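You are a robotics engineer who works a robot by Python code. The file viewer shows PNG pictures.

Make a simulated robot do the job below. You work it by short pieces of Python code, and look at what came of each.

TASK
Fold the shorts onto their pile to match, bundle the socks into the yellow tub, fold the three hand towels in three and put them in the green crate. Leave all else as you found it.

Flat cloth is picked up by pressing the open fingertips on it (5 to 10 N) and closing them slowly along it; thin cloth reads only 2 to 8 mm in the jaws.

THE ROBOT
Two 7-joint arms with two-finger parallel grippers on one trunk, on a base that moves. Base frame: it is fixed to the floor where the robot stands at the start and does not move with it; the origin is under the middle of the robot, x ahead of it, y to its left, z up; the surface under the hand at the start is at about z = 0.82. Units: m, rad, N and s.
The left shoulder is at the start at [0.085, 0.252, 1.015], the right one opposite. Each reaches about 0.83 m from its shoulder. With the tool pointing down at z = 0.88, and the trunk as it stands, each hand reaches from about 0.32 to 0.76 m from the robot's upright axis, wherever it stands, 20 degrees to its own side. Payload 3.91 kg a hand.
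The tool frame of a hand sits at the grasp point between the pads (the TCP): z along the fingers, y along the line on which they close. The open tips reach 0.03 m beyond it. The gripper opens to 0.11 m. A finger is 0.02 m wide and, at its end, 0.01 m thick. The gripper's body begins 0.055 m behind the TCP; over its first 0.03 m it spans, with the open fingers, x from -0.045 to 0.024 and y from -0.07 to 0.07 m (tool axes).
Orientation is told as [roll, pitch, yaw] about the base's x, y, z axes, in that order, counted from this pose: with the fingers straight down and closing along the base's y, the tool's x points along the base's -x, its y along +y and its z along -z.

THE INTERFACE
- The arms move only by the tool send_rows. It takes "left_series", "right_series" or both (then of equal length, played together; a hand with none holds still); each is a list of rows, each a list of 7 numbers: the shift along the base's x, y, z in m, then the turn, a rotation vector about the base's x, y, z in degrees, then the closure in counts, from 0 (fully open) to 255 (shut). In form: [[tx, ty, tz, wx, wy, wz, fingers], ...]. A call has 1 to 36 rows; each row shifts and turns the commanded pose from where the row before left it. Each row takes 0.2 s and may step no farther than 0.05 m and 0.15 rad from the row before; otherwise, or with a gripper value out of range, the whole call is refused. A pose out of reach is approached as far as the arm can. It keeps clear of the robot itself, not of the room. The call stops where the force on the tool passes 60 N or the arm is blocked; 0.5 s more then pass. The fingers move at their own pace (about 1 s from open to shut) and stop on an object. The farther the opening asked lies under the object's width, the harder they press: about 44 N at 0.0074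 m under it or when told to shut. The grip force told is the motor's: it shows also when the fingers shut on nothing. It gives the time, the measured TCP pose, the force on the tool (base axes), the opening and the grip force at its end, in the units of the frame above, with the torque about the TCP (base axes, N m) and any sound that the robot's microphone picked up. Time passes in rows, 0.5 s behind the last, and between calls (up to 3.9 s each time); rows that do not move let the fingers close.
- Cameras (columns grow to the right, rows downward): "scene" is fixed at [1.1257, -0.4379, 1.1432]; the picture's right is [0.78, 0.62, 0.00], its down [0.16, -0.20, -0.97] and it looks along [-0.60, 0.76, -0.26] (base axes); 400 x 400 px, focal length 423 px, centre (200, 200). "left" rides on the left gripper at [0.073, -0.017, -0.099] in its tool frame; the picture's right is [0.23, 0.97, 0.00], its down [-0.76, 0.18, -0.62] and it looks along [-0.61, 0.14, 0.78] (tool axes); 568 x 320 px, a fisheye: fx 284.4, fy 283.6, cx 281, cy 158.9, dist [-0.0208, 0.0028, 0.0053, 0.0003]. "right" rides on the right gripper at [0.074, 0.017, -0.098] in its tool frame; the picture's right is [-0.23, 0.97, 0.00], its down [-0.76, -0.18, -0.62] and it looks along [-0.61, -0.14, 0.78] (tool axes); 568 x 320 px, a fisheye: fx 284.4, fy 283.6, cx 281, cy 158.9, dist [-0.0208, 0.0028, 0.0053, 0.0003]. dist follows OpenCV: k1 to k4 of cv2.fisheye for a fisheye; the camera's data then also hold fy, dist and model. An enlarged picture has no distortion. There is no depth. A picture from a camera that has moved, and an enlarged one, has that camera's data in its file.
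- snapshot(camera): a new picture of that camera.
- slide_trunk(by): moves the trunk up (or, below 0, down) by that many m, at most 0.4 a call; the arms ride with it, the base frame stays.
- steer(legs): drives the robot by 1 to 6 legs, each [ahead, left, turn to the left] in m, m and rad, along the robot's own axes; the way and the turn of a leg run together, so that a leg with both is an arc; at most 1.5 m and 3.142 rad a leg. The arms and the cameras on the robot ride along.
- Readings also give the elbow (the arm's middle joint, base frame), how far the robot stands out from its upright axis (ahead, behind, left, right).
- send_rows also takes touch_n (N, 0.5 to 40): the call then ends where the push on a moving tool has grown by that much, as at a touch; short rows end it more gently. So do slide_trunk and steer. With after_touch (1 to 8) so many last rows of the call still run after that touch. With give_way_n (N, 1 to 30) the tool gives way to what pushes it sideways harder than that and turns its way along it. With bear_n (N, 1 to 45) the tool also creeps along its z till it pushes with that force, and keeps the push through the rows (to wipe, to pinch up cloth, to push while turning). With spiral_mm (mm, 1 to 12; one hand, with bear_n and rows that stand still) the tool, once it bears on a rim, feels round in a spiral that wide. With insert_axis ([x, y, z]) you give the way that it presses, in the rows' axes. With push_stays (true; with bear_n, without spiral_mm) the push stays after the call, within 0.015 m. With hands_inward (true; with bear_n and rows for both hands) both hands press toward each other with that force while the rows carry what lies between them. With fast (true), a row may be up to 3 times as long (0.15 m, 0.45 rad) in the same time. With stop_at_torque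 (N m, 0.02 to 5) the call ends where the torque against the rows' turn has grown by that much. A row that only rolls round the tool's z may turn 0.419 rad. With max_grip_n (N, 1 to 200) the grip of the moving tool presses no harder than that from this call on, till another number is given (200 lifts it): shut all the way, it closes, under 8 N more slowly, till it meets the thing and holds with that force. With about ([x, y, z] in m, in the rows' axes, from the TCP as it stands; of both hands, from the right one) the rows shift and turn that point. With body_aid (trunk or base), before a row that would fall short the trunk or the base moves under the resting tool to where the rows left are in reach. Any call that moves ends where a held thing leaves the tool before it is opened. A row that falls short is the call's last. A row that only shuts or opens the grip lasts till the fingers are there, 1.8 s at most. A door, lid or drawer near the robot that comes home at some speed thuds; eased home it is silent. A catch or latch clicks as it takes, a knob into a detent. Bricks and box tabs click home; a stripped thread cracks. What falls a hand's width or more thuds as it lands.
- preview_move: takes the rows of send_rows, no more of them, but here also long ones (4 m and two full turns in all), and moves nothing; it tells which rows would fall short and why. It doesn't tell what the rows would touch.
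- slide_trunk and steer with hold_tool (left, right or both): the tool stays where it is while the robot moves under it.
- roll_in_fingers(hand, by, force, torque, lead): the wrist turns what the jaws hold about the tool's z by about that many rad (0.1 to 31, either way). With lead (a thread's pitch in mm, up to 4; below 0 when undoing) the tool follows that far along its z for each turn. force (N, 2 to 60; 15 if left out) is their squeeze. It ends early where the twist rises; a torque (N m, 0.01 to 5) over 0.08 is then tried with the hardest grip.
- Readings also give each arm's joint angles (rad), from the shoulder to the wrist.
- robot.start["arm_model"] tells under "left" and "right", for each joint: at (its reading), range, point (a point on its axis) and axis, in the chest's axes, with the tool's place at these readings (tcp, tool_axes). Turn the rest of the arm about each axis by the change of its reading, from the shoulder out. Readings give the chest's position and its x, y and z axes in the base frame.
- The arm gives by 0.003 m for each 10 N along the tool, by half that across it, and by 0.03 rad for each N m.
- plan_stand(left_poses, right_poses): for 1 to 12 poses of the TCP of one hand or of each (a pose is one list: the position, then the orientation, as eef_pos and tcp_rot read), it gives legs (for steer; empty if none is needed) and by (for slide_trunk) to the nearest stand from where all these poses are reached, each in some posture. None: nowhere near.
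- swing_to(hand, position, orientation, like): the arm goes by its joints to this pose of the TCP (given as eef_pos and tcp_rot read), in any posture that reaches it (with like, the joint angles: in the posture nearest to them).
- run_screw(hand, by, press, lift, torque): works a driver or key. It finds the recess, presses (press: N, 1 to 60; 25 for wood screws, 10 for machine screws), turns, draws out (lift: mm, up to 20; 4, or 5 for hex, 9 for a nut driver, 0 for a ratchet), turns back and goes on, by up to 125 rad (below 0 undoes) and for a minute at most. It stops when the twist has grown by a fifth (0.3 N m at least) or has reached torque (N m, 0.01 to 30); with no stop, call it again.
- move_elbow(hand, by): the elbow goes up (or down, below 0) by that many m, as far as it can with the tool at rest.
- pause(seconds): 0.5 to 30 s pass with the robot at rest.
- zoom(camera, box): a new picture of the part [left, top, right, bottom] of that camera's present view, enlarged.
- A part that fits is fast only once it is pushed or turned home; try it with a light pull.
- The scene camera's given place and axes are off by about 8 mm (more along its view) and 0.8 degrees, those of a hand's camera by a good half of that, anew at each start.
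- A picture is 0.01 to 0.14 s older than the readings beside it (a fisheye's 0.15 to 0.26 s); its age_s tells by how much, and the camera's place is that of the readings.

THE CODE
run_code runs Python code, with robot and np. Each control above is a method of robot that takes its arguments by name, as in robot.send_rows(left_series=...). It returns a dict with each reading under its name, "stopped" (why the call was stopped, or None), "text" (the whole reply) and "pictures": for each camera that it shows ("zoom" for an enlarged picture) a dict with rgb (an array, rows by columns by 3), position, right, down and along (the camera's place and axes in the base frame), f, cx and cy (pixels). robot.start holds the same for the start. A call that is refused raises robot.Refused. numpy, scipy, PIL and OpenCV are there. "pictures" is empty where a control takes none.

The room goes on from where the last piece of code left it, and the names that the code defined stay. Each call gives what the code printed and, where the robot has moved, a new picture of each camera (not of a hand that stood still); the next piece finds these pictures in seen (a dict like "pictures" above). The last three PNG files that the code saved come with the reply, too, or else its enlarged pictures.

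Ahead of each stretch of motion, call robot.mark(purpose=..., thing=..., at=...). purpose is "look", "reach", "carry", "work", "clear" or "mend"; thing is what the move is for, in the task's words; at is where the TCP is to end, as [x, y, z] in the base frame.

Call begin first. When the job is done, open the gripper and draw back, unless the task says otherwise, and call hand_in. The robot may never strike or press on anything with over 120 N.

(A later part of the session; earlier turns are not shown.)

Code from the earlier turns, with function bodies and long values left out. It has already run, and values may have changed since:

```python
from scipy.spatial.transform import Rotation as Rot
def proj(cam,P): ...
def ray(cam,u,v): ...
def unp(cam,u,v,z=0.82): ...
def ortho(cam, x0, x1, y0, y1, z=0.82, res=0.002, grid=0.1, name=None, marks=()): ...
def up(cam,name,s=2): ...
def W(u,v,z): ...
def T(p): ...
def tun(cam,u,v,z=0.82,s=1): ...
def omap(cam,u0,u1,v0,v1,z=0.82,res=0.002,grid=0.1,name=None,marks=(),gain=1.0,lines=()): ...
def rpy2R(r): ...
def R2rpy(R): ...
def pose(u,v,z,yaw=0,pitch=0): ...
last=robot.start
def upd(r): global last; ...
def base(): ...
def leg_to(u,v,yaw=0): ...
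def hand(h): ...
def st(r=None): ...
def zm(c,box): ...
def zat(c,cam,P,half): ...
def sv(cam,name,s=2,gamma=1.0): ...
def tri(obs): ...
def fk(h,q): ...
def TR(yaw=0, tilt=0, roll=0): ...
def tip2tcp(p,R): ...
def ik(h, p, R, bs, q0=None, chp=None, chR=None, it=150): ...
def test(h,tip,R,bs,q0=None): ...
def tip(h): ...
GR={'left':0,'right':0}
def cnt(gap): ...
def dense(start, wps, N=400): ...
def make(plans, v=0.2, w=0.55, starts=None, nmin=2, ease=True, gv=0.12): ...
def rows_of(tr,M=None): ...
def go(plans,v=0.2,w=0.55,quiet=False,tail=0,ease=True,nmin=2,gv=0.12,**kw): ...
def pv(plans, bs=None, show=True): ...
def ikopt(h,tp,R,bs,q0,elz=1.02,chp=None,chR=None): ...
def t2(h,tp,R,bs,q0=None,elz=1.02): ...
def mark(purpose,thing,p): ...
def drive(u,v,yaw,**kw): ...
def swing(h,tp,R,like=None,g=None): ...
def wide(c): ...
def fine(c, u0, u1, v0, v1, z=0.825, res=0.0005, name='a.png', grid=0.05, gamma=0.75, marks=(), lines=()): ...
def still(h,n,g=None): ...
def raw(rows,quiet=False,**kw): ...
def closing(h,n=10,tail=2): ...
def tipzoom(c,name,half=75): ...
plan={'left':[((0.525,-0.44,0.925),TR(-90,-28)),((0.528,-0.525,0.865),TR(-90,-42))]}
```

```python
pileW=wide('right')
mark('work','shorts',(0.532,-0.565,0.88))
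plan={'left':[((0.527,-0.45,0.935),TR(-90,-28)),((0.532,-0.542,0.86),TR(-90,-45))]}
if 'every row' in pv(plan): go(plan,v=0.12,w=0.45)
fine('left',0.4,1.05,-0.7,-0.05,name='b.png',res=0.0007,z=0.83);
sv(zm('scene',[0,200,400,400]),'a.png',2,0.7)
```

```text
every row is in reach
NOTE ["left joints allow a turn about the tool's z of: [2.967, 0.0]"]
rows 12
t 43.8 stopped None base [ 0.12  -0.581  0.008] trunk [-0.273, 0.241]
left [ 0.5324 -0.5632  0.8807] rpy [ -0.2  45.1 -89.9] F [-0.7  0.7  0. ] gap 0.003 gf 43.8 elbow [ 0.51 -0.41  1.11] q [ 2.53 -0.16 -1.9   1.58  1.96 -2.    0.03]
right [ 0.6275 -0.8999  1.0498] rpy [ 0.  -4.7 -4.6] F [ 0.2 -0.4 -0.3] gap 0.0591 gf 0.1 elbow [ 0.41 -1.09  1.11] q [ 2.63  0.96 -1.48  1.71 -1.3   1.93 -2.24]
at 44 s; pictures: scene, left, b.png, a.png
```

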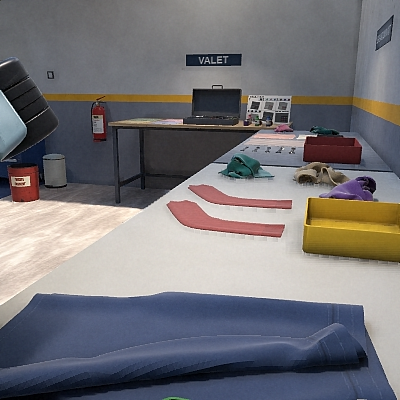

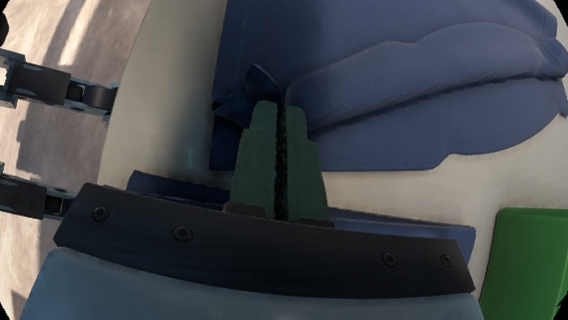

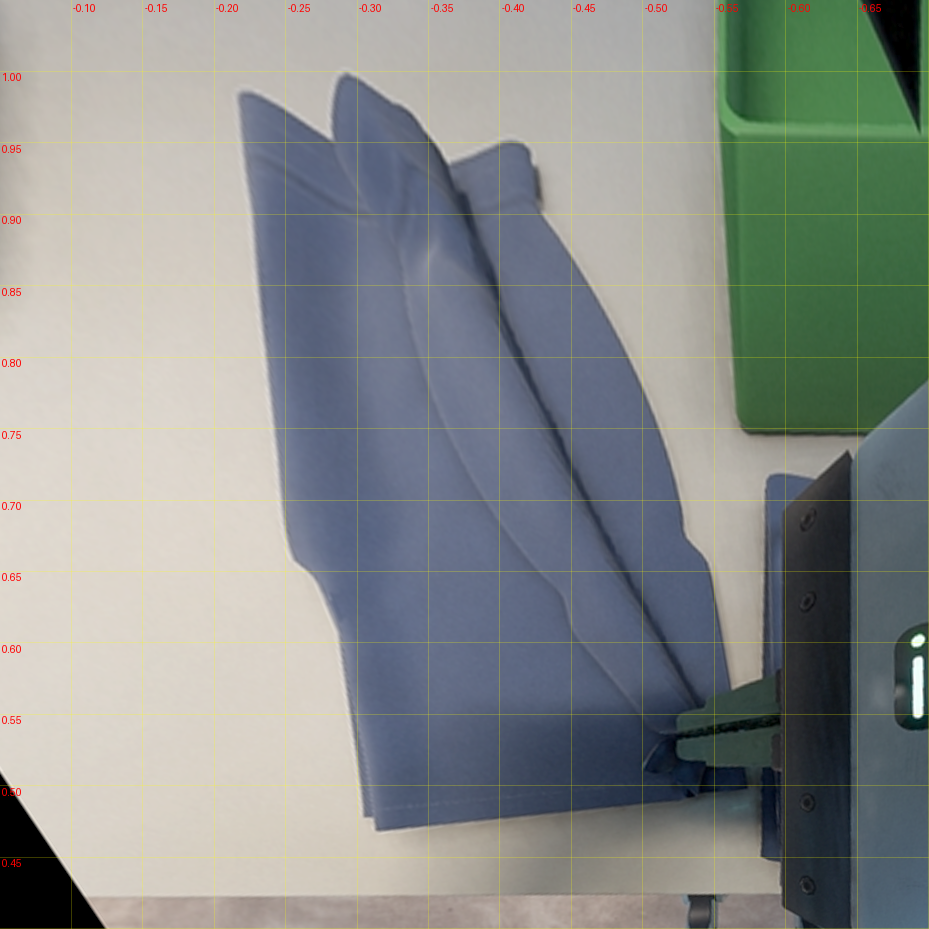

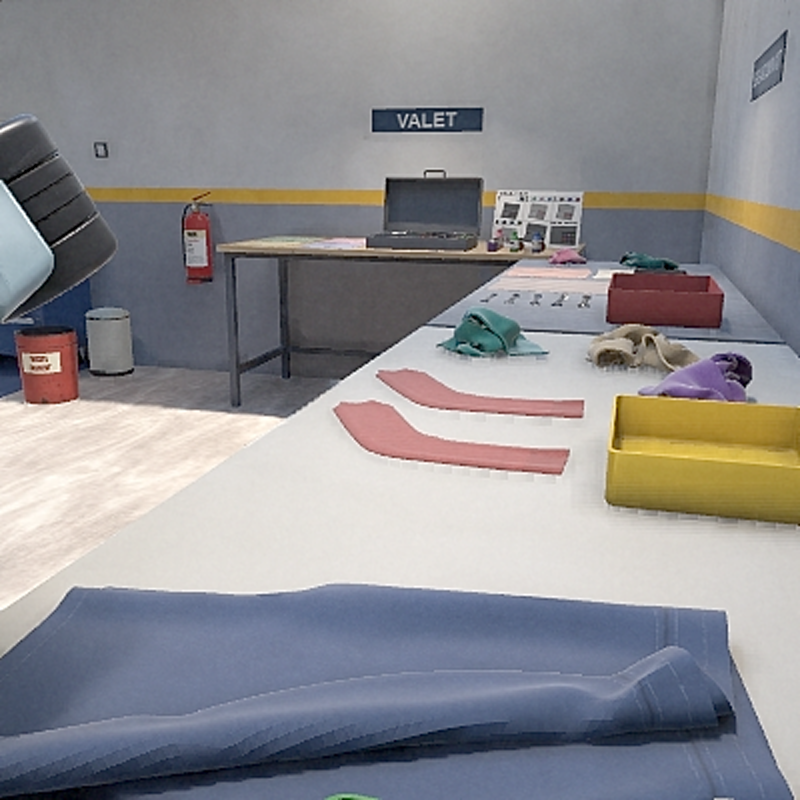

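```python
mark('clear','shorts',(0.62,-0.42,0.99))
raw({'left':[[0,0,0,0,0,0,cnt(0.06)]]},quiet=True)
plan={'left':[((0.532,-0.555,0.895),TR(-90,-40)),((0.56,-0.50,0.95),TR(-90,-20)),((0.66,-0.38,0.97),TR(-90,5))]}
if 'every row' in pv(plan): go(plan,v=0.18,w=0.6)
fine('left',0.4,1.05,-0.7,-0.05,name='b.png',res=0.0007,z=0.835);
sv(zm('scene',[0,200,400,400]),'a.png',2,0.7)
```

```text
NOTE ['left_mean force: [-1.17, -0.59, 0.32]', 'right_mean force: [0.46, -0.26, -0.14]', "left joints allow a turn about the tool's z of: [2.967, 0.0]"]
every row is in reach
NOTE ["left joints allow a turn about the tool's z of: [2.443, -3.665]"]
rows 10
t 47.4 stopped None base [ 0.12  -0.581  0.008] trunk [-0.273, 0.241]
left [ 0.6599 -0.3777  1.0001] rpy [  0.3  -4.8 -90. ] F [-0.1 -0.3  0.2] gap 0.06 gf 0.1 elbow [ 0.45 -0.14  1.13] q [ 2.62  0.68 -1.67  1.6   1.96 -1.67 -0.65]
right [ 0.6273 -0.9     1.0498] rpy [ 0.  -4.7 -4.6] F [ 0.2 -0.2 -0.4] gap 0.0591 gf 0.0 elbow [ 0.41 -1.09  1.11] q [ 2.63  0.96 -1.48  1.71 -1.3   1.93 -2.24]
at 47 s; pictures: scene, left, b.png, a.png
```

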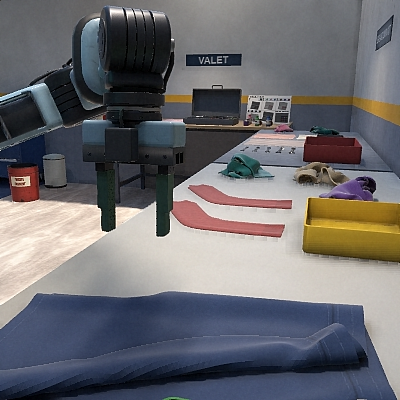

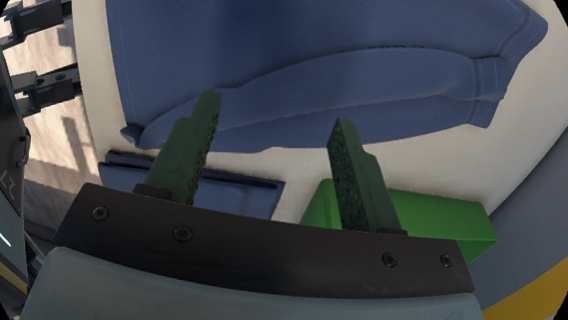

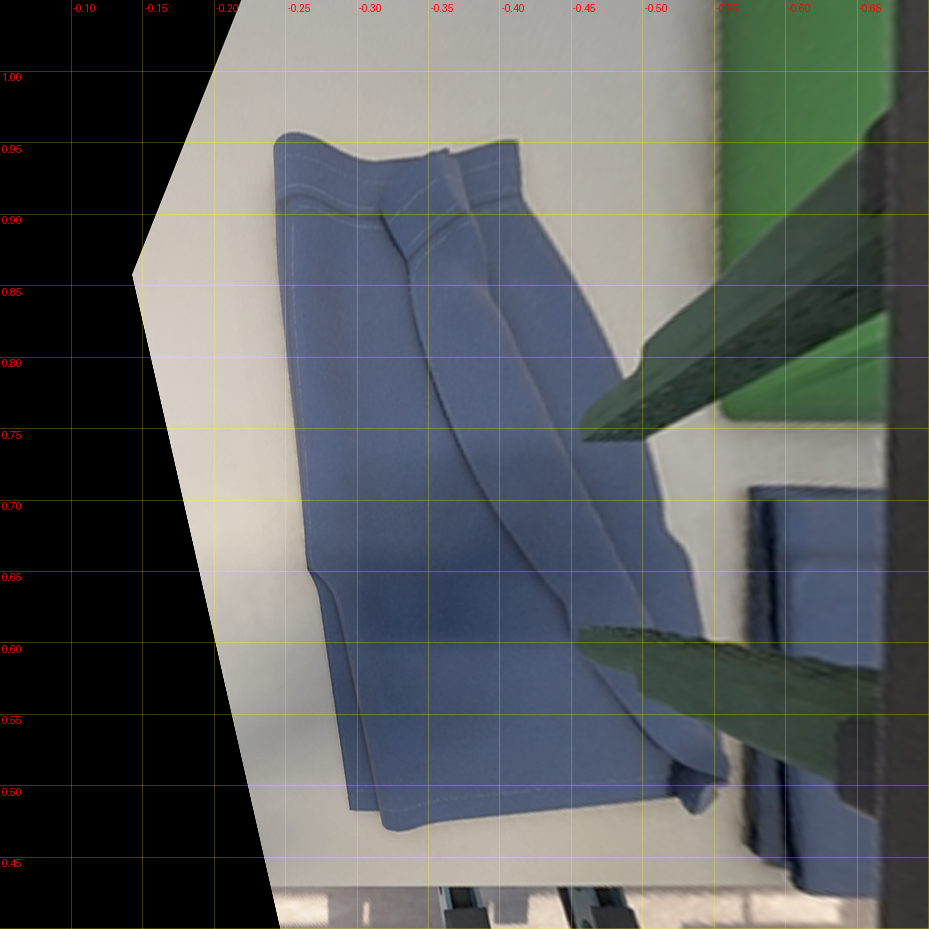

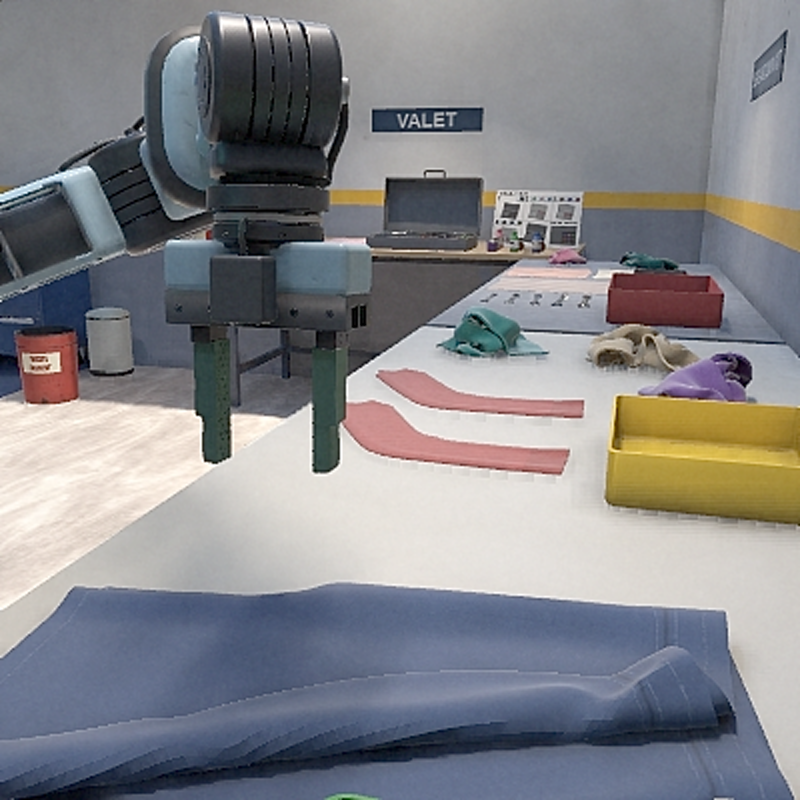

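```python
mark('mend','shorts',(0.755,-0.31,0.86))
plan={'left':[((0.74,-0.33,0.90),TR(-70,20),0),((0.765,-0.322,0.855),TR(-65,25),0)]}
if 'every row' in pv(plan):
    go(plan,v=0.15,w=0.6,quiet=True)
    r=raw({'left':[[0,0,-0.005,0,0,0,0]]*6},touch_n=1.5)
    print(r['stopped'])
sv(zm('scene',[120,220,300,400]),'a.png',2,0.7)
```

```text
every row is in reach
NOTE ["left joints allow a turn about the tool's z of: [2.269, -3.84]"]
NOTE ["left joints allow a turn about the tool's z of: [2.269, -4.014]", "stopped in row 6 (left hand): the force on the tool changed by as much as was asked; the commanded pose now lies on the row's line, as far along as the tool got"]
t 51.2 stopped stopped in row 6 (left hand): the force on the tool changed by as much as was asked; the commanded pose now lies on the row's line, as far along as the tool got base [ 0.12  -0.581  0.008] trunk [-0.274, 0.24]
left [ 0.7601 -0.3105  0.8566] rpy [ -0.1 -25.1 -65. ] F [1.1 0.1 2.2] gap 0.1101 gf 0.0 elbow [ 0.45 -0.1   1.04] q [ 2.28  0.82 -1.69  1.38  1.91 -1.18 -0.65]
right [ 0.6272 -0.8999  1.0499] rpy [ 0.  -4.7 -4.6] F [ 0.2 -0.3 -0.2] gap 0.0591 gf 0.0 elbow [ 0.41 -1.09  1.11] q [ 2.63  0.96 -1.48  1.71 -1.3   1.92 -2.24]
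tips {'left': array([ 0.7655, -0.3221,  0.8294])}
stopped in row 6 (left hand): the force on the tool changed by as much as was asked; the commanded pose now lies on the row's line, as far along as the tool got
at 51 s; pictures: scene, left, a.png
```

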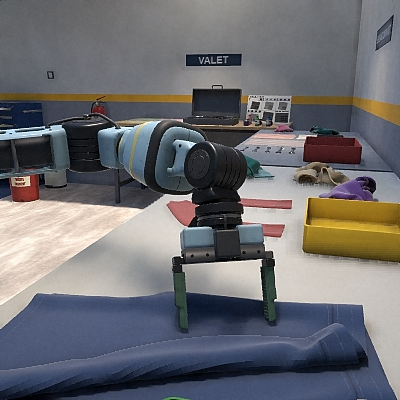

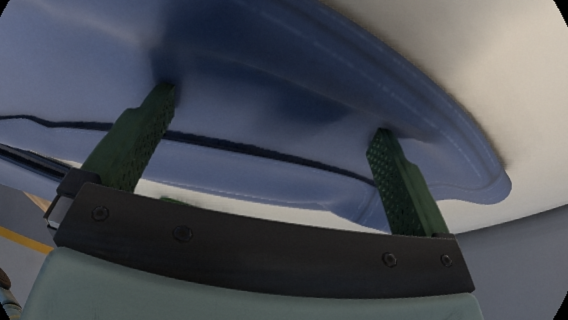

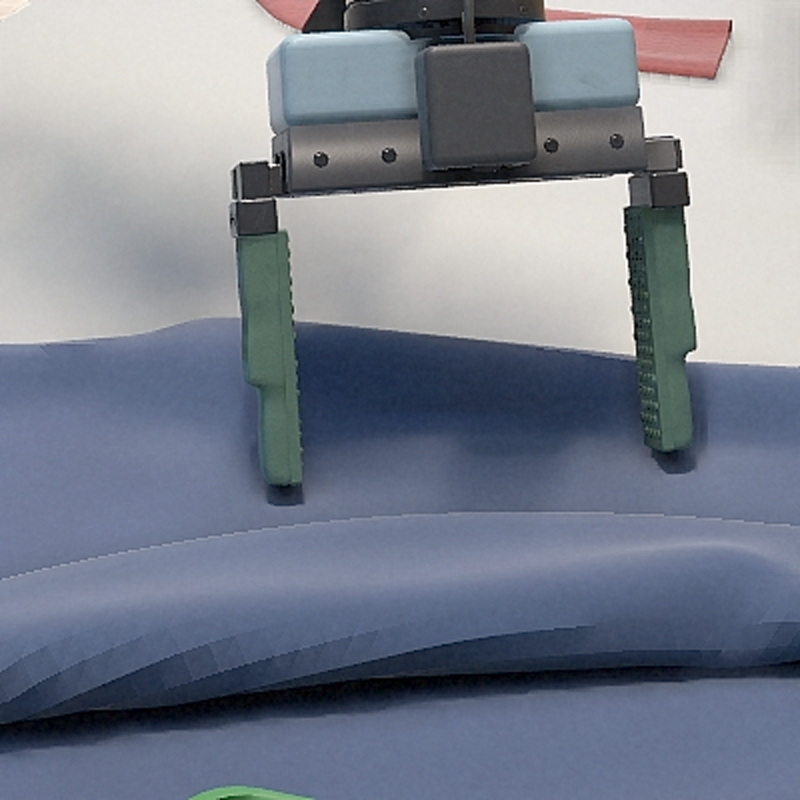

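```python
mark('mend','shorts',(0.82,-0.45,0.88))
plan={'left':[((0.768,-0.327,0.834),None),((0.795,-0.39,0.835),None),((0.82,-0.445,0.839),None),((0.835,-0.48,0.85),None)]}
if 'every row' in pv(plan): go(plan,v=0.07)
sv(zm('scene',[0,200,400,400]),'a.png',2,0.7)
sv(wide('left'),'b.png',1.6,0.7)
```

```text
every row is in reach
NOTE ["left joints allow a turn about the tool's z of: [2.443, -3.665]"]
rows 14
t 54.5 stopped None base [ 0.12  -0.581  0.008] trunk [-0.274, 0.24]
left [ 0.8293 -0.4689  0.8765] rpy [ -0.1 -25.  -65.1] F [ 0.8 -0.2  0.1] gap 0.1101 gf 0.1 elbow [ 0.53 -0.25  1.04] q [ 2.29  0.33 -1.67  0.95  1.92 -1.2  -0.58]
right [ 0.6273 -0.9     1.0497] rpy [ 0.  -4.7 -4.6] F [ 0.3 -0.1 -0.4] gap 0.0591 gf 0.1 elbow [ 0.41 -1.09  1.11] q [ 2.63  0.96 -1.48  1.71 -1.3   1.93 -2.24]
at 55 s; pictures: scene, left, a.png, b.png
```

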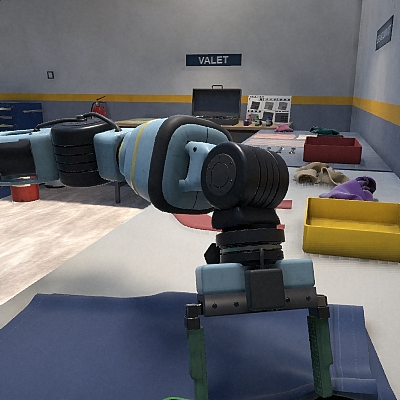

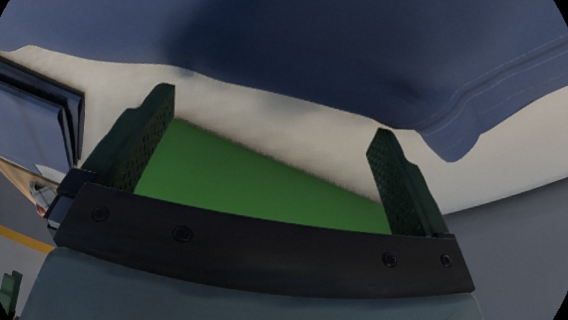

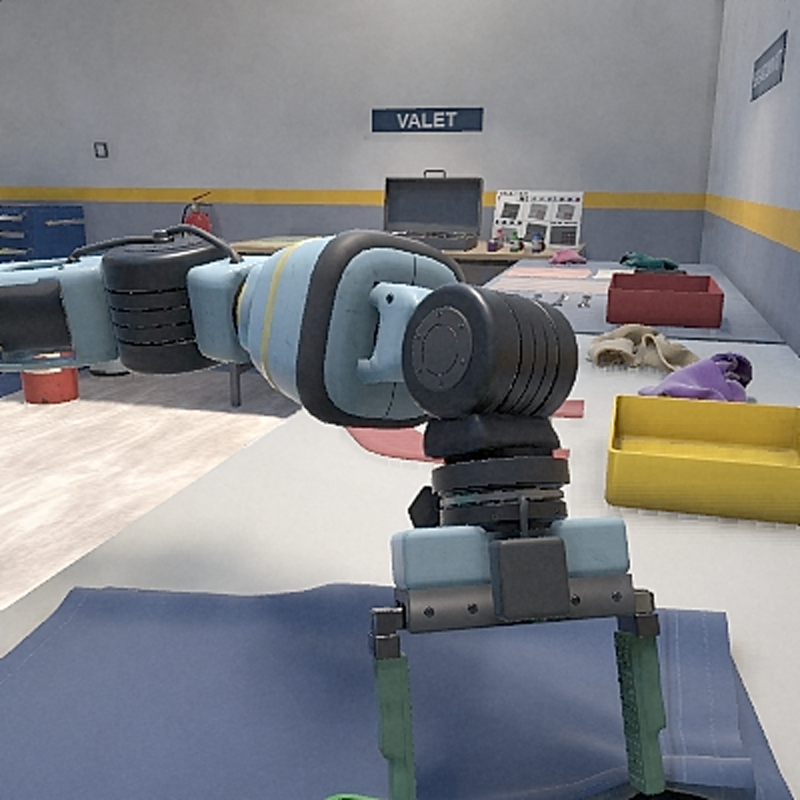

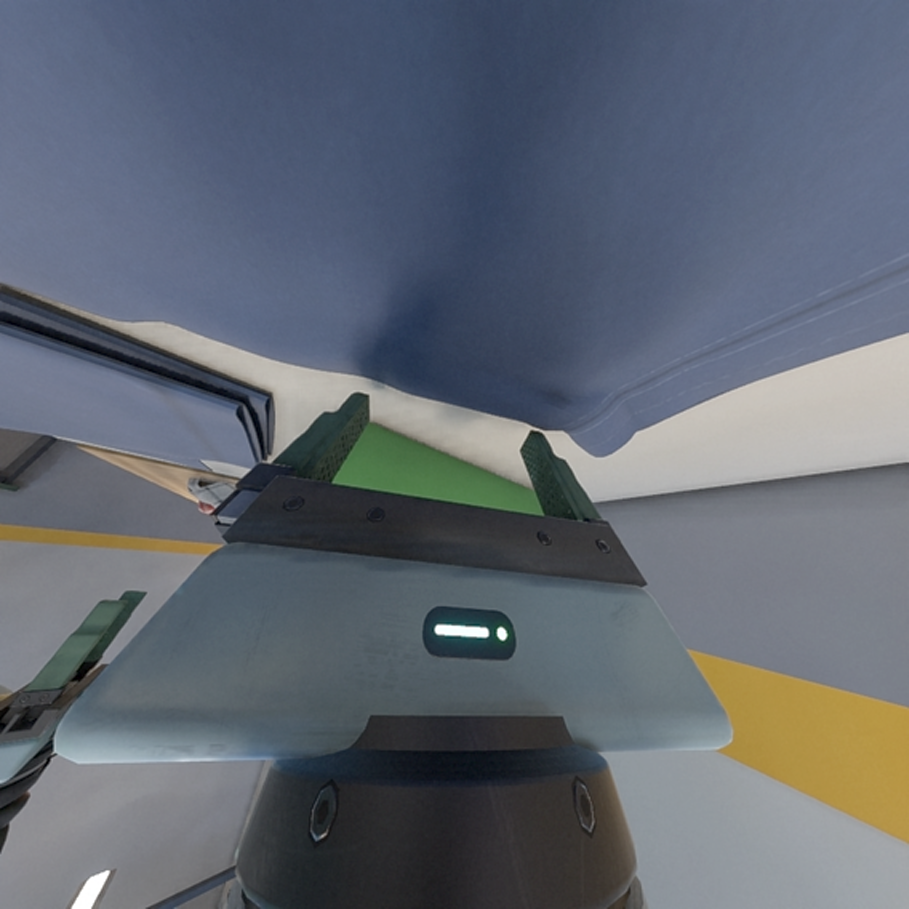

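```python
mark('reach','shorts',(0.70,-0.30,1.02))
plan={'left':[((0.80,-0.44,0.92),None),((0.70,-0.31,0.99),TR(-90,5),cnt(0.07))]}
if 'every row' in pv(plan): go(plan,v=0.2)
fine('left',0.4,1.05,-0.7,-0.1,name='b.png',res=0.0006,z=0.83);
sv(zm('scene',[0,200,400,400]),'a.png',2,0.7)
```

```text
every row is in reach
NOTE ["left joints allow a turn about the tool's z of: [2.094, -4.014]"]
rows 9
t 57.0 stopped None base [ 0.12  -0.581  0.008] trunk [-0.274, 0.24]
left [ 0.7    -0.3068  1.02  ] rpy [  0.1  -5.3 -89.8] F [ 0.1 -0.1  0. ] gap 0.0699 gf 0.0 elbow [ 0.45 -0.13  1.13] q [ 2.62  0.72 -1.68  1.37  1.93 -1.76 -0.89]
right [ 0.6275 -0.8999  1.0498] rpy [ 0.  -4.7 -4.6] F [-0.  -0.3 -0.5] gap 0.0591 gf 0.1 elbow [ 0.41 -1.09  1.11] q [ 2.63  0.96 -1.48  1.71 -1.3   1.92 -2.24]
at 57 s; pictures: scene, left, b.png, a.png
```

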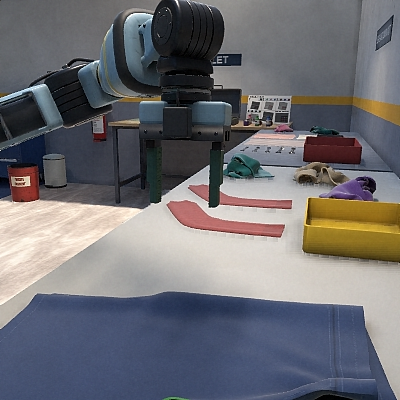

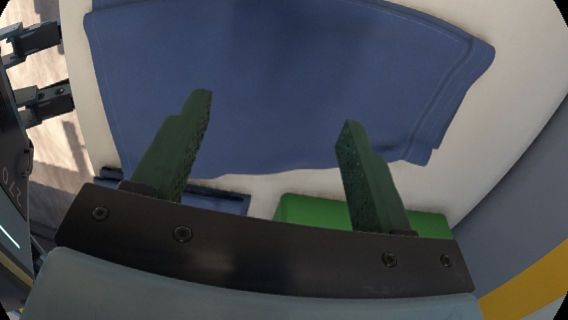

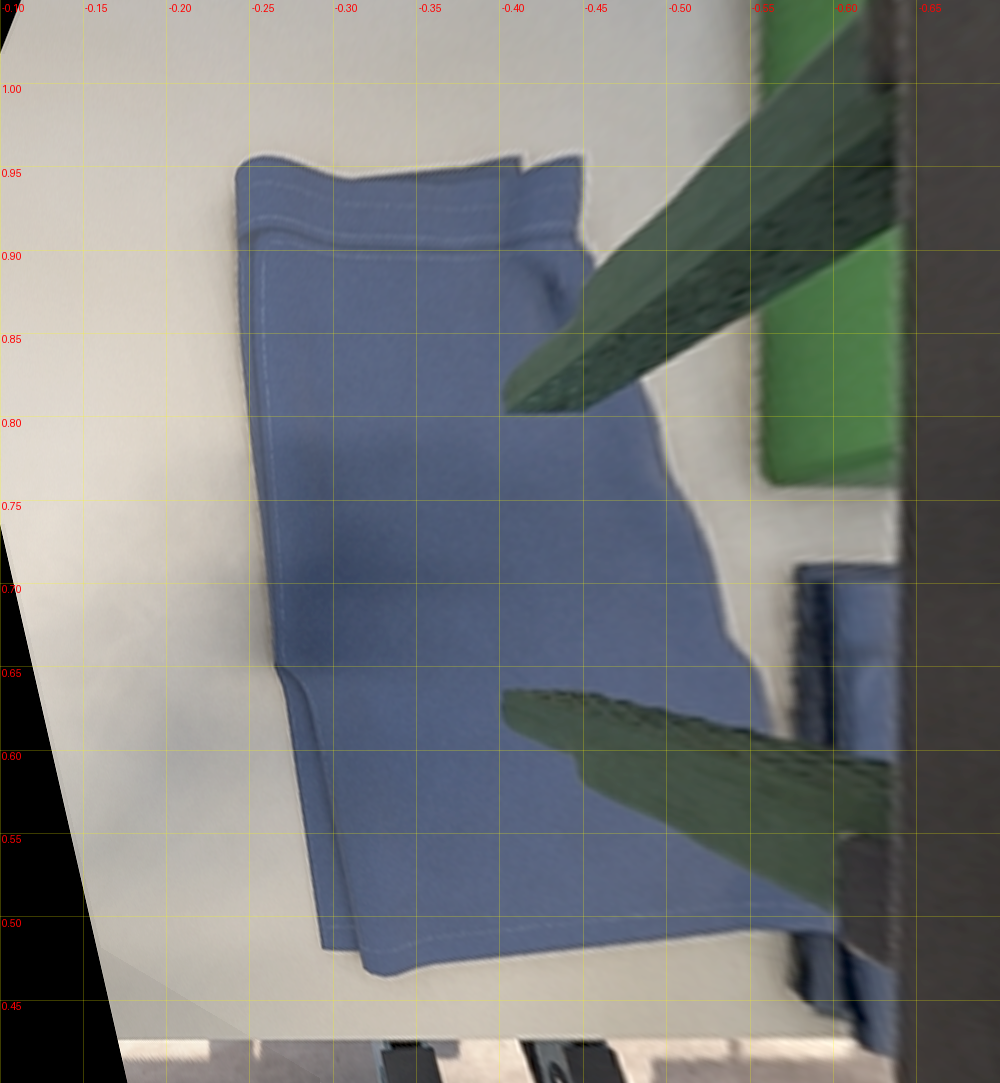

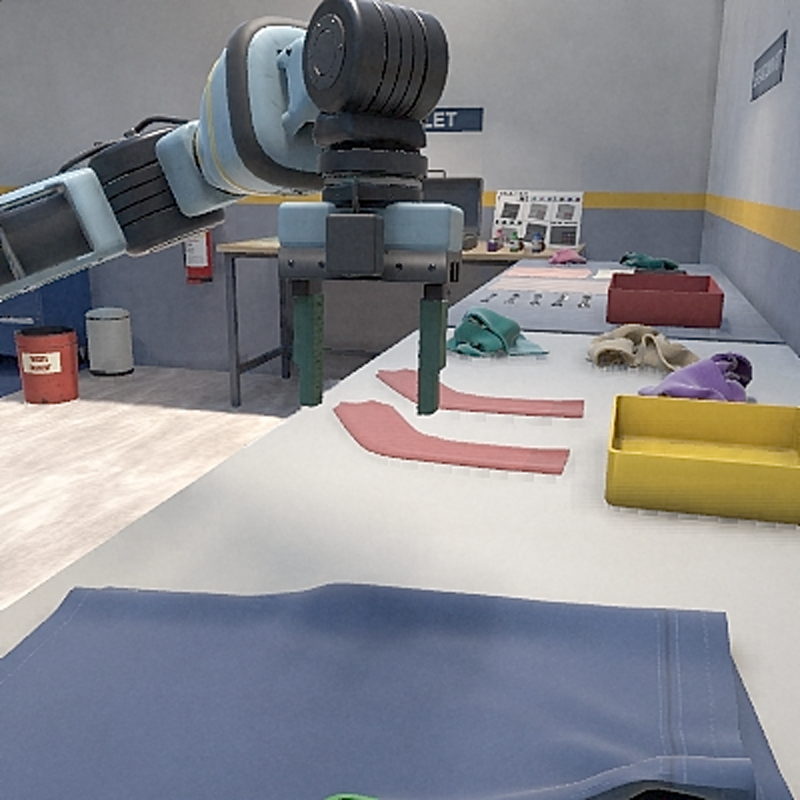

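```python
gL=(0.69,-0.305); gR=(0.703,-0.475); RL=TR(-86,14); RR=TR(-86,-14)
pv({'left':[((0.70,-0.31,0.96),RL),((*gL,0.85),RL),((*gL,0.83),RL),((*gL,1.11),RL)],'right':[((0.68,-0.60,0.98),TR(-70,-10)),((*gR,0.86),RR),((*gR,0.83),RR),((*gR,1.11),RR)]})
def RV(a): return Rot.from_euler('y',-a,degrees=True).as_matrix()   # lean tips away from the robot
for B in [(0.0,-0.72,0),(-0.04,-0.72,0),(0.04,-0.72,0)]:
    print(B)
    pv({'left':[((0.60,-0.625,1.11),TR(-90,14)),((0.72,-0.625,1.11),RV(20)@TR(-90,14)),((0.6,-0.625,0.98),RV(35)@TR(-90,14)),((0.475,-0.625,0.87),RV(50)@TR(-90,14)),((0.42,-0.625,0.92),RV(50)@TR(-90,14))],
    'right':[((0.60,-0.795,1.11),TR(-90,-14)),((0.72,-0.795,1.11),RV(20)@TR(-90,-14)),((0.6,-0.795,0.98),RV(35)@TR(-90,-14)),((0.475,-0.795,0.87),RV(50)@TR(-90,-14)),((0.42,-0.795,0.92),RV(50)@TR(-90,-14))]},B)
```

```text
right hand would fall short: row 4 (row 4: the arm would meet the robot's body; short by 0.092 m and 0.0 rad; the last pose is in reach with the trunk moved by 0.15 m; with body_aid the robot looks for a place from which the rows are in reach)
(0.0, -0.72, 0)
left hand would fall short: row 4, 5 (row 4: joint 4 at its end (1 is at the shoulder); short by 0.009 m and 0.017 rad; the last pose is in reach with the trunk moved by 0.2 m; with body_aid the robot looks for a place from which the rows are in reach)
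right hand would fall short: row 2, 5 (row 2: the arm is stretched; short by 0.006 m and 0.017 rad; the last pose is in reach with the trunk moved by 0.15 m; with body_aid the robot looks for a place from which the rows are in reach)
(-0.04, -0.72, 0)
left hand would fall short: row 2, 5 (row 2: the arm is stretched; short by 0.11 m and 0.332 rad; the last pose is in reach with the trunk moved by -0.1 m; with body_aid the robot looks for a place from which the rows are in reach)
right hand would fall short: row 1, 2, 5 (row 1: joint 6 at its end (1 is at the shoulder); short by 0.003 m and 0.017 rad; the last pose is in reach with the trunk moved by 0.1 m; with body_aid the robot looks for a place from which the rows are in reach)
(0.04, -0.72, 0)
left hand would fall short: row 4, 5 (row 4: joint 4 at its end (1 is at the shoulder); short by 0.049 m and 0.07 rad; the last pose is in reach with the trunk moved by 0.2 m; with body_aid the robot looks for a place from which the rows are in reach)
right hand would fall short: row 4, 5 (row 4: joint 4 at its end (1 is at the shoulder); short by 0.04 m and 0.07 rad; the last pose is in reach with the trunk moved by 0.2 m; with body_aid the robot looks for a place from which the rows are in reach)
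at 57 s; pictures: scene
```

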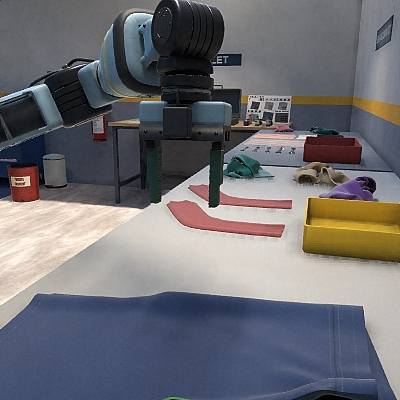

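```python
mark('reach','shorts',(*gR,0.86))
g9=cnt(0.09)
plan={'left':[((0.695,-0.305,0.95),RL,g9),((*gL,0.88),RL,g9),((*gL,0.842),RL,g9)],'right':[((0.68,-0.60,0.96),TR(-65,-10),g9),((*gR,0.88),RR,g9),((*gR,0.842),RR,g9)]}
if 'every row' in pv(plan):
    go(plan,v=0.22,w=0.65,quiet=True)
    r=raw({h:[[0,0,-0.002,0,0,0,g9]]*4+still(h,3) for h in ('left','right')},bear_n=8,insert_axis=[0,0,-1])
```

```text
every row is in reach
NOTE ["left joints allow a turn about the tool's z of: [2.094, -4.014]", "right joints allow a turn about the tool's z of: [3.665, -2.443]"]
NOTE ['left_mean force: [0.87, 1.38, 9.32]', 'right_mean force: [0.9, 0.23, 9.71]', "left joints allow a turn about the tool's z of: [2.094, -4.014]", "right joints allow a turn about the tool's z of: [3.665, -2.443]"]
t 62.2 stopped None base [ 0.12  -0.581  0.008] trunk [-0.274, 0.24]
left [ 0.689  -0.2977  0.8556] rpy [  0.2 -14.1 -86.4] F [1.2 0.9 8.4] gap 0.0906 gf 0.0 elbow [ 0.43 -0.08  1.05] q [ 2.35  0.9  -1.74  1.6   1.86 -1.37 -0.86]
right [ 0.7028 -0.4824  0.8588] rpy [  0.2  14.3 -85.9] F [ 0.7 -0.1  9. ] gap 0.0882 gf 1.0 elbow [ 0.54 -0.79  1.05] q [ 2.31 -0.04 -1.7   1.05 -1.26  1.31 -0.57]
tips {'left': array([ 0.6896, -0.305 ,  0.8265]), 'right': array([ 0.7024, -0.475 ,  0.8297])}
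at 62 s; pictures: scene, right, left
```

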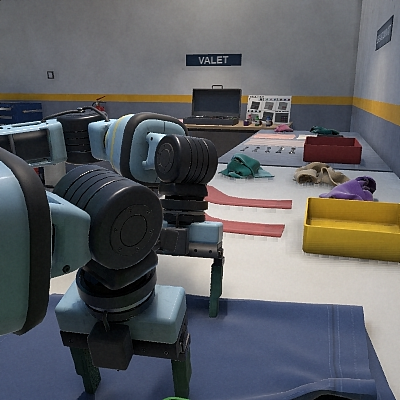

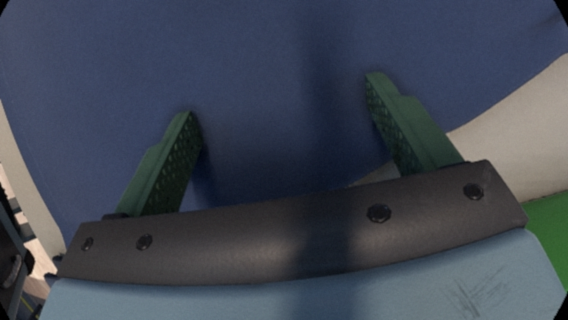

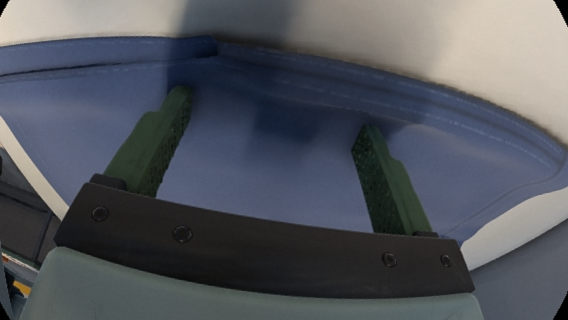

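```python
def closing(h,step=0.012,end=0.02):
    g0=0.11*(1-GR[h]/255); n=max(1,int(round((g0-end)/step)))
    return [[0,0,0,0,0,0,float(round(cnt(g)))] for g in np.linspace(g0,end,n+1)[1:]]+[[0,0,0,0,0,0,255]]*3
mark('work','shorts',(*gR,0.858))
r=raw({h:closing(h) for h in ('left','right')},bear_n=8,insert_axis=[0,0,-1])
tipzoom('left','a.png',110); tipzoom('right','b.png',110)
```

```text
NOTE ['left_mean force: [-0.61, -0.02, 8.01]', 'right_mean force: [0.92, 0.14, 8.2]', "left joints allow a turn about the tool's z of: [2.094, -4.014]", "right joints allow a turn about the tool's z of: [3.665, -2.443]"]
t 71.2 stopped None base [ 0.12  -0.581  0.008] trunk [-0.274, 0.24]
left [ 0.6878 -0.2988  0.8562] rpy [  0.3 -13.9 -86.1] F [-1.2 -1.3  8.5] gap 0.0075 gf 24.1 elbow [ 0.43 -0.08  1.05] q [ 2.34  0.91 -1.73  1.61  1.85 -1.37 -0.84]
right [ 0.7035 -0.4821  0.8597] rpy [  0.1  14.3 -86. ] F [2.1 0.  8.4] gap 0.0072 gf 24.6 elbow [ 0.54 -0.79  1.05] q [ 2.31 -0.04 -1.7   1.04 -1.26  1.31 -0.57]
tips {'left': array([ 0.6885, -0.306 ,  0.8271]), 'right': array([ 0.703 , -0.4747,  0.8306])}
at 71 s; pictures: scene, right, left, a.png, b.png
```

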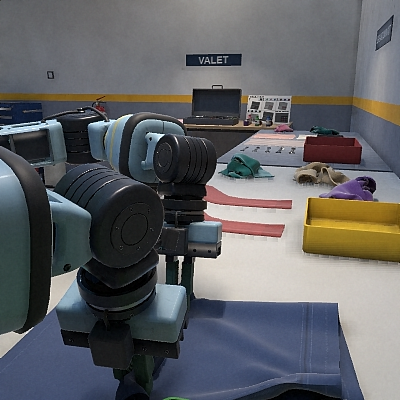

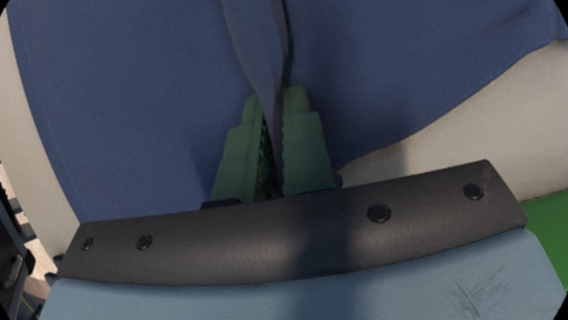

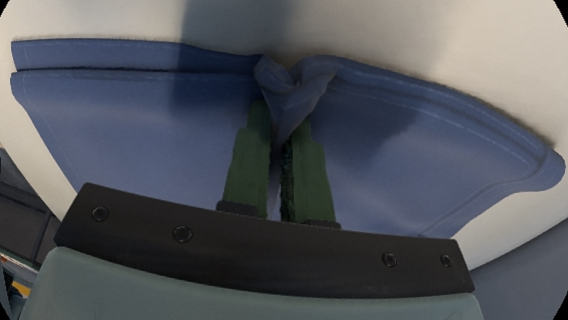

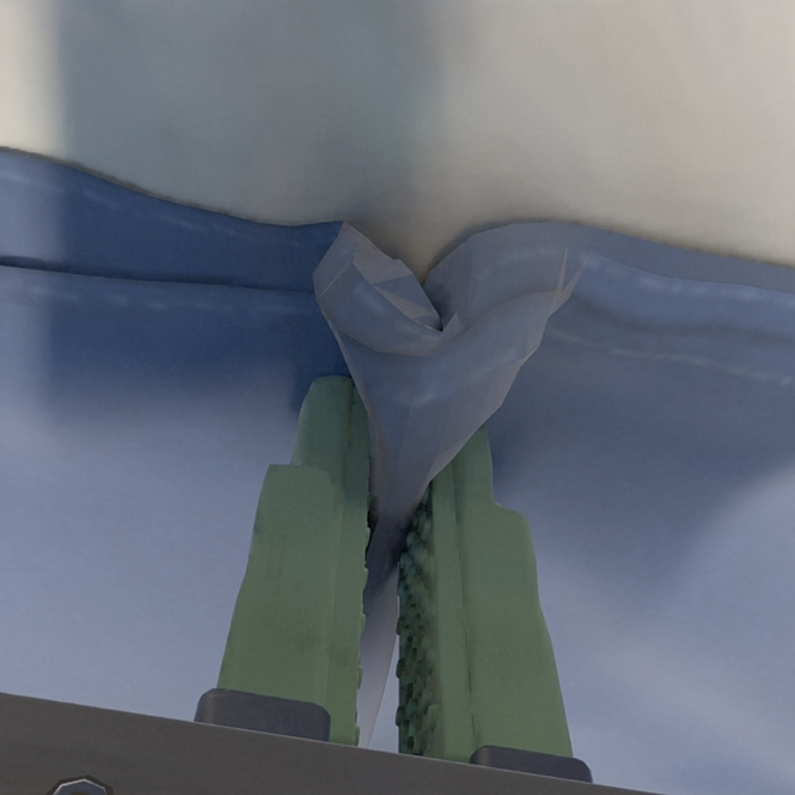

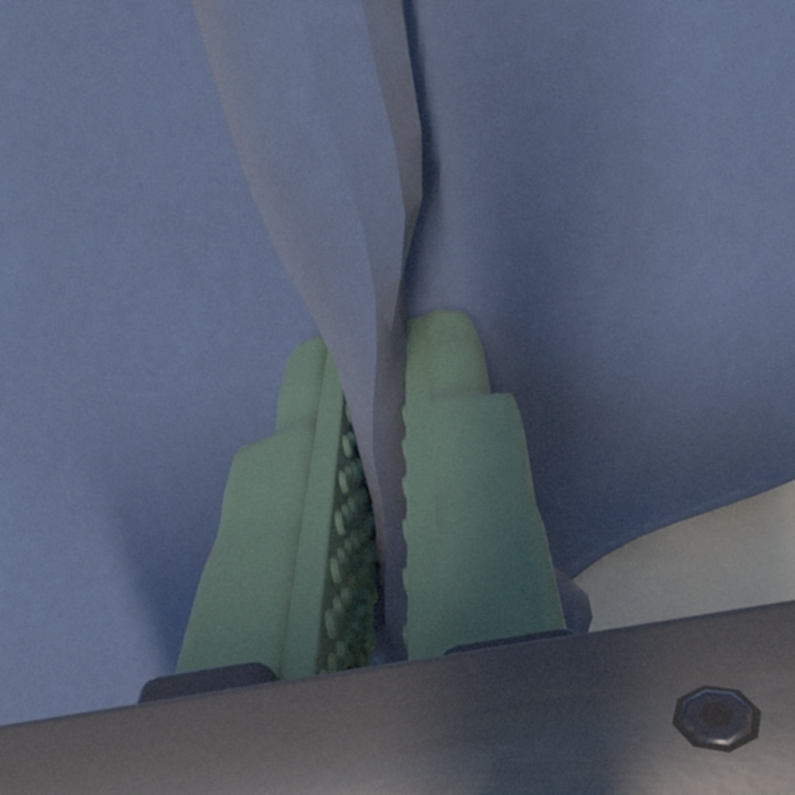

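```python
st()
mark('carry','shorts',(0.69,-0.475,1.14))
plan={'left':[((0.685,-0.306,0.93),RL)],'right':[((0.70,-0.476,0.93),RR)]}
if 'every row' in pv(plan):
    go(plan,v=0.1,quiet=True)
    print(last['left_finger_gap'],last['right_finger_gap'])
    r=upd(robot.slide_trunk(by=0.17)); st(); print(last['chest position'],last['chest axes'])
sv(zm('scene',[0,0,400,400]),'a.png',2,0.7)
```

```text
t 71.2 stopped None base [ 0.12  -0.581  0.008] trunk [-0.274, 0.24]
left [ 0.6878 -0.2988  0.8562] rpy [  0.3 -13.9 -86.1] F [-1.2 -1.3  8.5] gap 0.0075 gf 24.1 elbow [ 0.43 -0.08  1.05] q [ 2.34  0.91 -1.73  1.61  1.85 -1.37 -0.84]
right [ 0.7035 -0.4821  0.8597] rpy [  0.1  14.3 -86. ] F [2.1 0.  8.4] gap 0.0072 gf 24.6 elbow [ 0.54 -0.79  1.05] q [ 2.31 -0.04 -1.7   1.04 -1.26  1.31 -0.57]
every row is in reach
NOTE ["left joints allow a turn about the tool's z of: [2.094, -4.014]", "right joints allow a turn about the tool's z of: [3.84, -2.443]"]
0.0072 0.0072
t 76.0 stopped None base [ 0.12  -0.581  0.008] trunk [-0.444, 0.07]
left [ 0.6863 -0.2976  1.1213] rpy [ -0.5 -14.1 -86. ] F [ 0.3 -1.5 -2. ] gap 0.0075 gf 23.0 elbow [ 0.44 -0.13  1.16] q [ 1.8   0.69 -0.93  1.36  1.53 -1.93 -0.86]
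right [ 0.7006 -0.4828  1.121 ] rpy [ -0.4  13.8 -86. ] F [-0.   1.7 -1.9] gap 0.0072 gf 24.1 elbow [ 0.49 -0.74  1.25] q [ 2.13 -0.18 -1.48  0.67 -1.34  1.58 -0.75]
[0.3636, -0.4797, 1.1942] [[0.856, 0.3669, -0.3642], [-0.3941, 0.9191, -0.0002], [0.3347, 0.1437, 0.9313]]
at 76 s; pictures: scene, right, left, a.png
```

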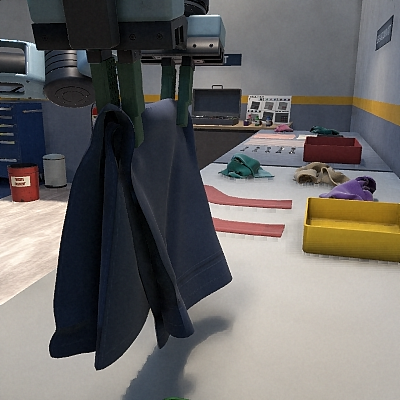

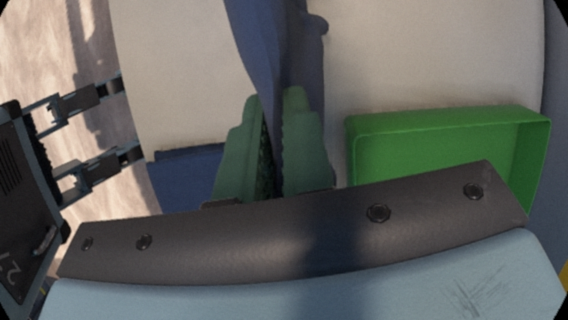

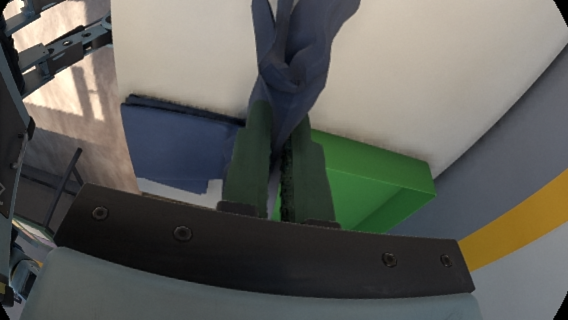

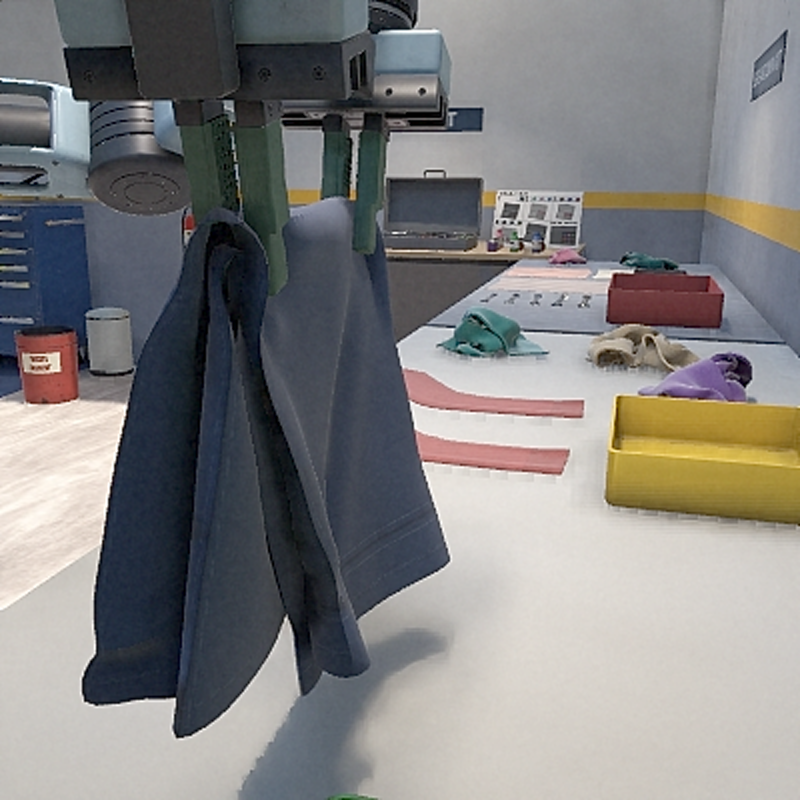

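```python
vL,vR=-0.628,-0.80
arc=[(0.685,1.11,0),(0.685,1.075,5),(0.735,1.062,12),(0.725,1.045,15),(0.65,1.035,22),(0.575,1.0,32),(0.515,0.94,42),(0.478,0.878,50),(0.43,0.915,50)]
def lay(arc): return {'left':[((u,vL,z),RV(a)@TR(-90,14)) for u,z,a in arc],'right':[((u,vR,z),RV(a)@TR(-90,-14)) for u,z,a in arc]}
for B in [(0.06,-0.74,0),(0.03,-0.74,0),(0.0,-0.74,0)]:
    print(B); pv(lay(arc),B)
```

```text
(0.06, -0.74, 0)
left hand would fall short: row 9 (row 9: joint 4 at its end (1 is at the shoulder); short by 0.039 m and 0.0 rad; the last pose is in reach with the trunk moved by 0.05 m; with body_aid the robot looks for a place from which the rows are in reach)
right hand would fall short: row 8, 9 (row 8: joint 3, 5 at its end (1 is at the shoulder); short by 0.009 m and 0.017 rad; the last pose is in reach with the trunk moved by 0.05 m; with body_aid the robot looks for a place from which the rows are in reach)
(0.03, -0.74, 0)
left hand would fall short: row 9 (row 9: joint 4 at its end (1 is at the shoulder); short by 0.015 m and 0.0 rad; the last pose is in reach with the trunk moved by 0.05 m; with body_aid the robot looks for a place from which the rows are in reach)
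right hand would fall short: row 8 (row 8: joint 3, 5 at its end (1 is at the shoulder); short by 0.01 m and 0.017 rad; another posture of the arm reaches the last pose; with body_aid the robot looks for a place from which the rows are in reach)
(0.0, -0.74, 0)
left hand would fall short: row 1, 3 (row 1: the arm is stretched; short by 0.018 m and 0.0 rad; another posture of the arm reaches the last pose; with body_aid the robot looks for a place from which the rows are in reach)
right hand would fall short: row 1, 3, 8, 9 (row 1: the arm is stretched; short by 0.065 m and 0.017 rad; another posture of the arm reaches the last pose; with body_aid the robot looks for a place from which the rows are in reach)
at 79 s; pictures: scene
```

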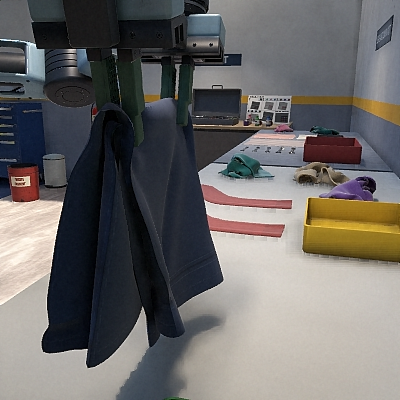

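```python
mark('carry','shorts',(0.62,-0.635,1.15))
r=upd(robot.slide_trunk(by=0.03))
drive(0.04,-0.73,0); st()
arc=[(0.675,1.115,3),(0.68,1.078,7),(0.735,1.062,14),(0.725,1.045,17),(0.65,1.035,22),(0.575,1.0,30),(0.515,0.94,38),(0.478,0.878,44),(0.44,0.92,44)]
pv(lay(arc))
```

```text
t 82.4 stopped None base [ 0.046 -0.73   0.   ] trunk [-0.474, 0.041]
left [ 0.6134 -0.454   1.1533] rpy [ -0.3 -14.1 -86.8] F [ 0.4 -1.7 -1.5] gap 0.0075 gf 24.2 elbow [ 0.36 -0.31  1.18] q [ 1.66  0.61 -0.78  1.28  1.4  -2.   -0.92]
right [ 0.6258 -0.6393  1.153 ] rpy [ -0.1  13.7 -86.6] F [ 0.3  1.8 -1.3] gap 0.0072 gf 24.0 elbow [ 0.39 -0.87  1.28] q [ 2.04 -0.26 -1.45  0.48 -1.37  1.61 -0.86]
right hand would fall short: row 8, 9 (row 8: joint 5 at its end (1 is at the shoulder); short by 0.013 m and 0.017 rad; another posture of the arm reaches the last pose; with body_aid the robot looks for a place from which the rows are in reach)
at 83 s; pictures: scene, right, left
```

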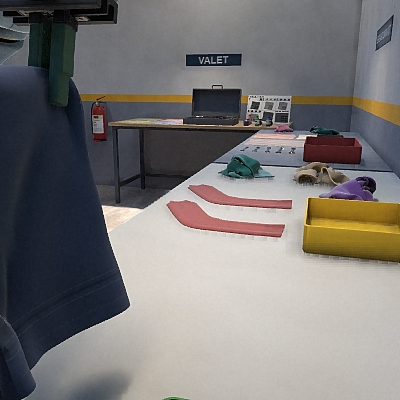

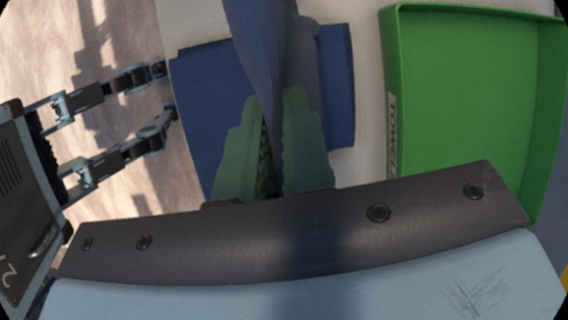

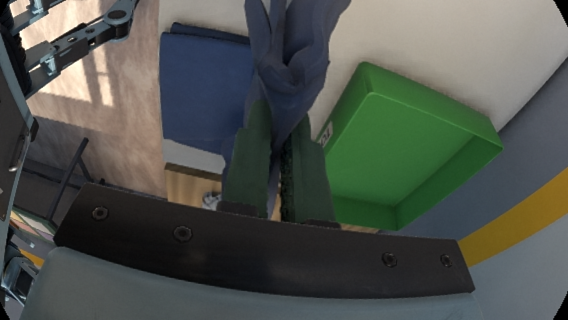

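```python
mark('carry','shorts',(0.725,-0.8,1.09))
go(lay(arc[:3]),v=0.12,w=0.4)
sv(wide('left'),'a.png',1.6,0.6); sv(wide('right'),'b.png',1.6,0.6)
def lay2(arc,tr): return {'left':[((u,vL,z),RV(a)@TR(-90,14)) for u,z,a in arc],'right':[((u,vR,z),RV(a)@TR(-90,-14+(14+tr)*min(1,max(0,(a-17)/25)))) for u,z,a in arc]}
for tr in (-22,-6): print(tr); pv(lay2(arc[3:],tr))
```

```text
NOTE ["left joints allow a turn about the tool's z of: [1.92, -4.189]", "right joints allow a turn about the tool's z of: [4.014, -1.92]"]
rows 13
t 85.9 stopped None base [ 0.046 -0.73   0.   ] trunk [-0.474, 0.041]
left [ 0.7273 -0.6231  1.0905] rpy [ 14.1 -13.5 -93.6] F [ 0.5 -2.5 -1.1] gap 0.0072 gf 23.9 elbow [ 0.41 -0.44  1.21] q [ 1.79  0.2  -1.16  0.8   1.32 -1.48 -1.05]
right [ 0.7269 -0.8082  1.0906] rpy [ 14.3  13.7 -86.7] F [-0.2  1.5 -1.3] gap 0.0072 gf 23.7 elbow [ 0.41 -1.    1.24] q [ 1.92  0.14 -1.49  0.74 -1.53  1.34 -1.  ]
-22
right hand would fall short: row 5, 6 (row 5: joint 5 at its end (1 is at the shoulder); short by 0.022 m and 0.035 rad; another posture of the arm reaches the last pose; with body_aid the robot looks for a place from which the rows are in reach)
-6
every row is in reach
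at 88 s; pictures: scene, right, left, a.png, b.png
```

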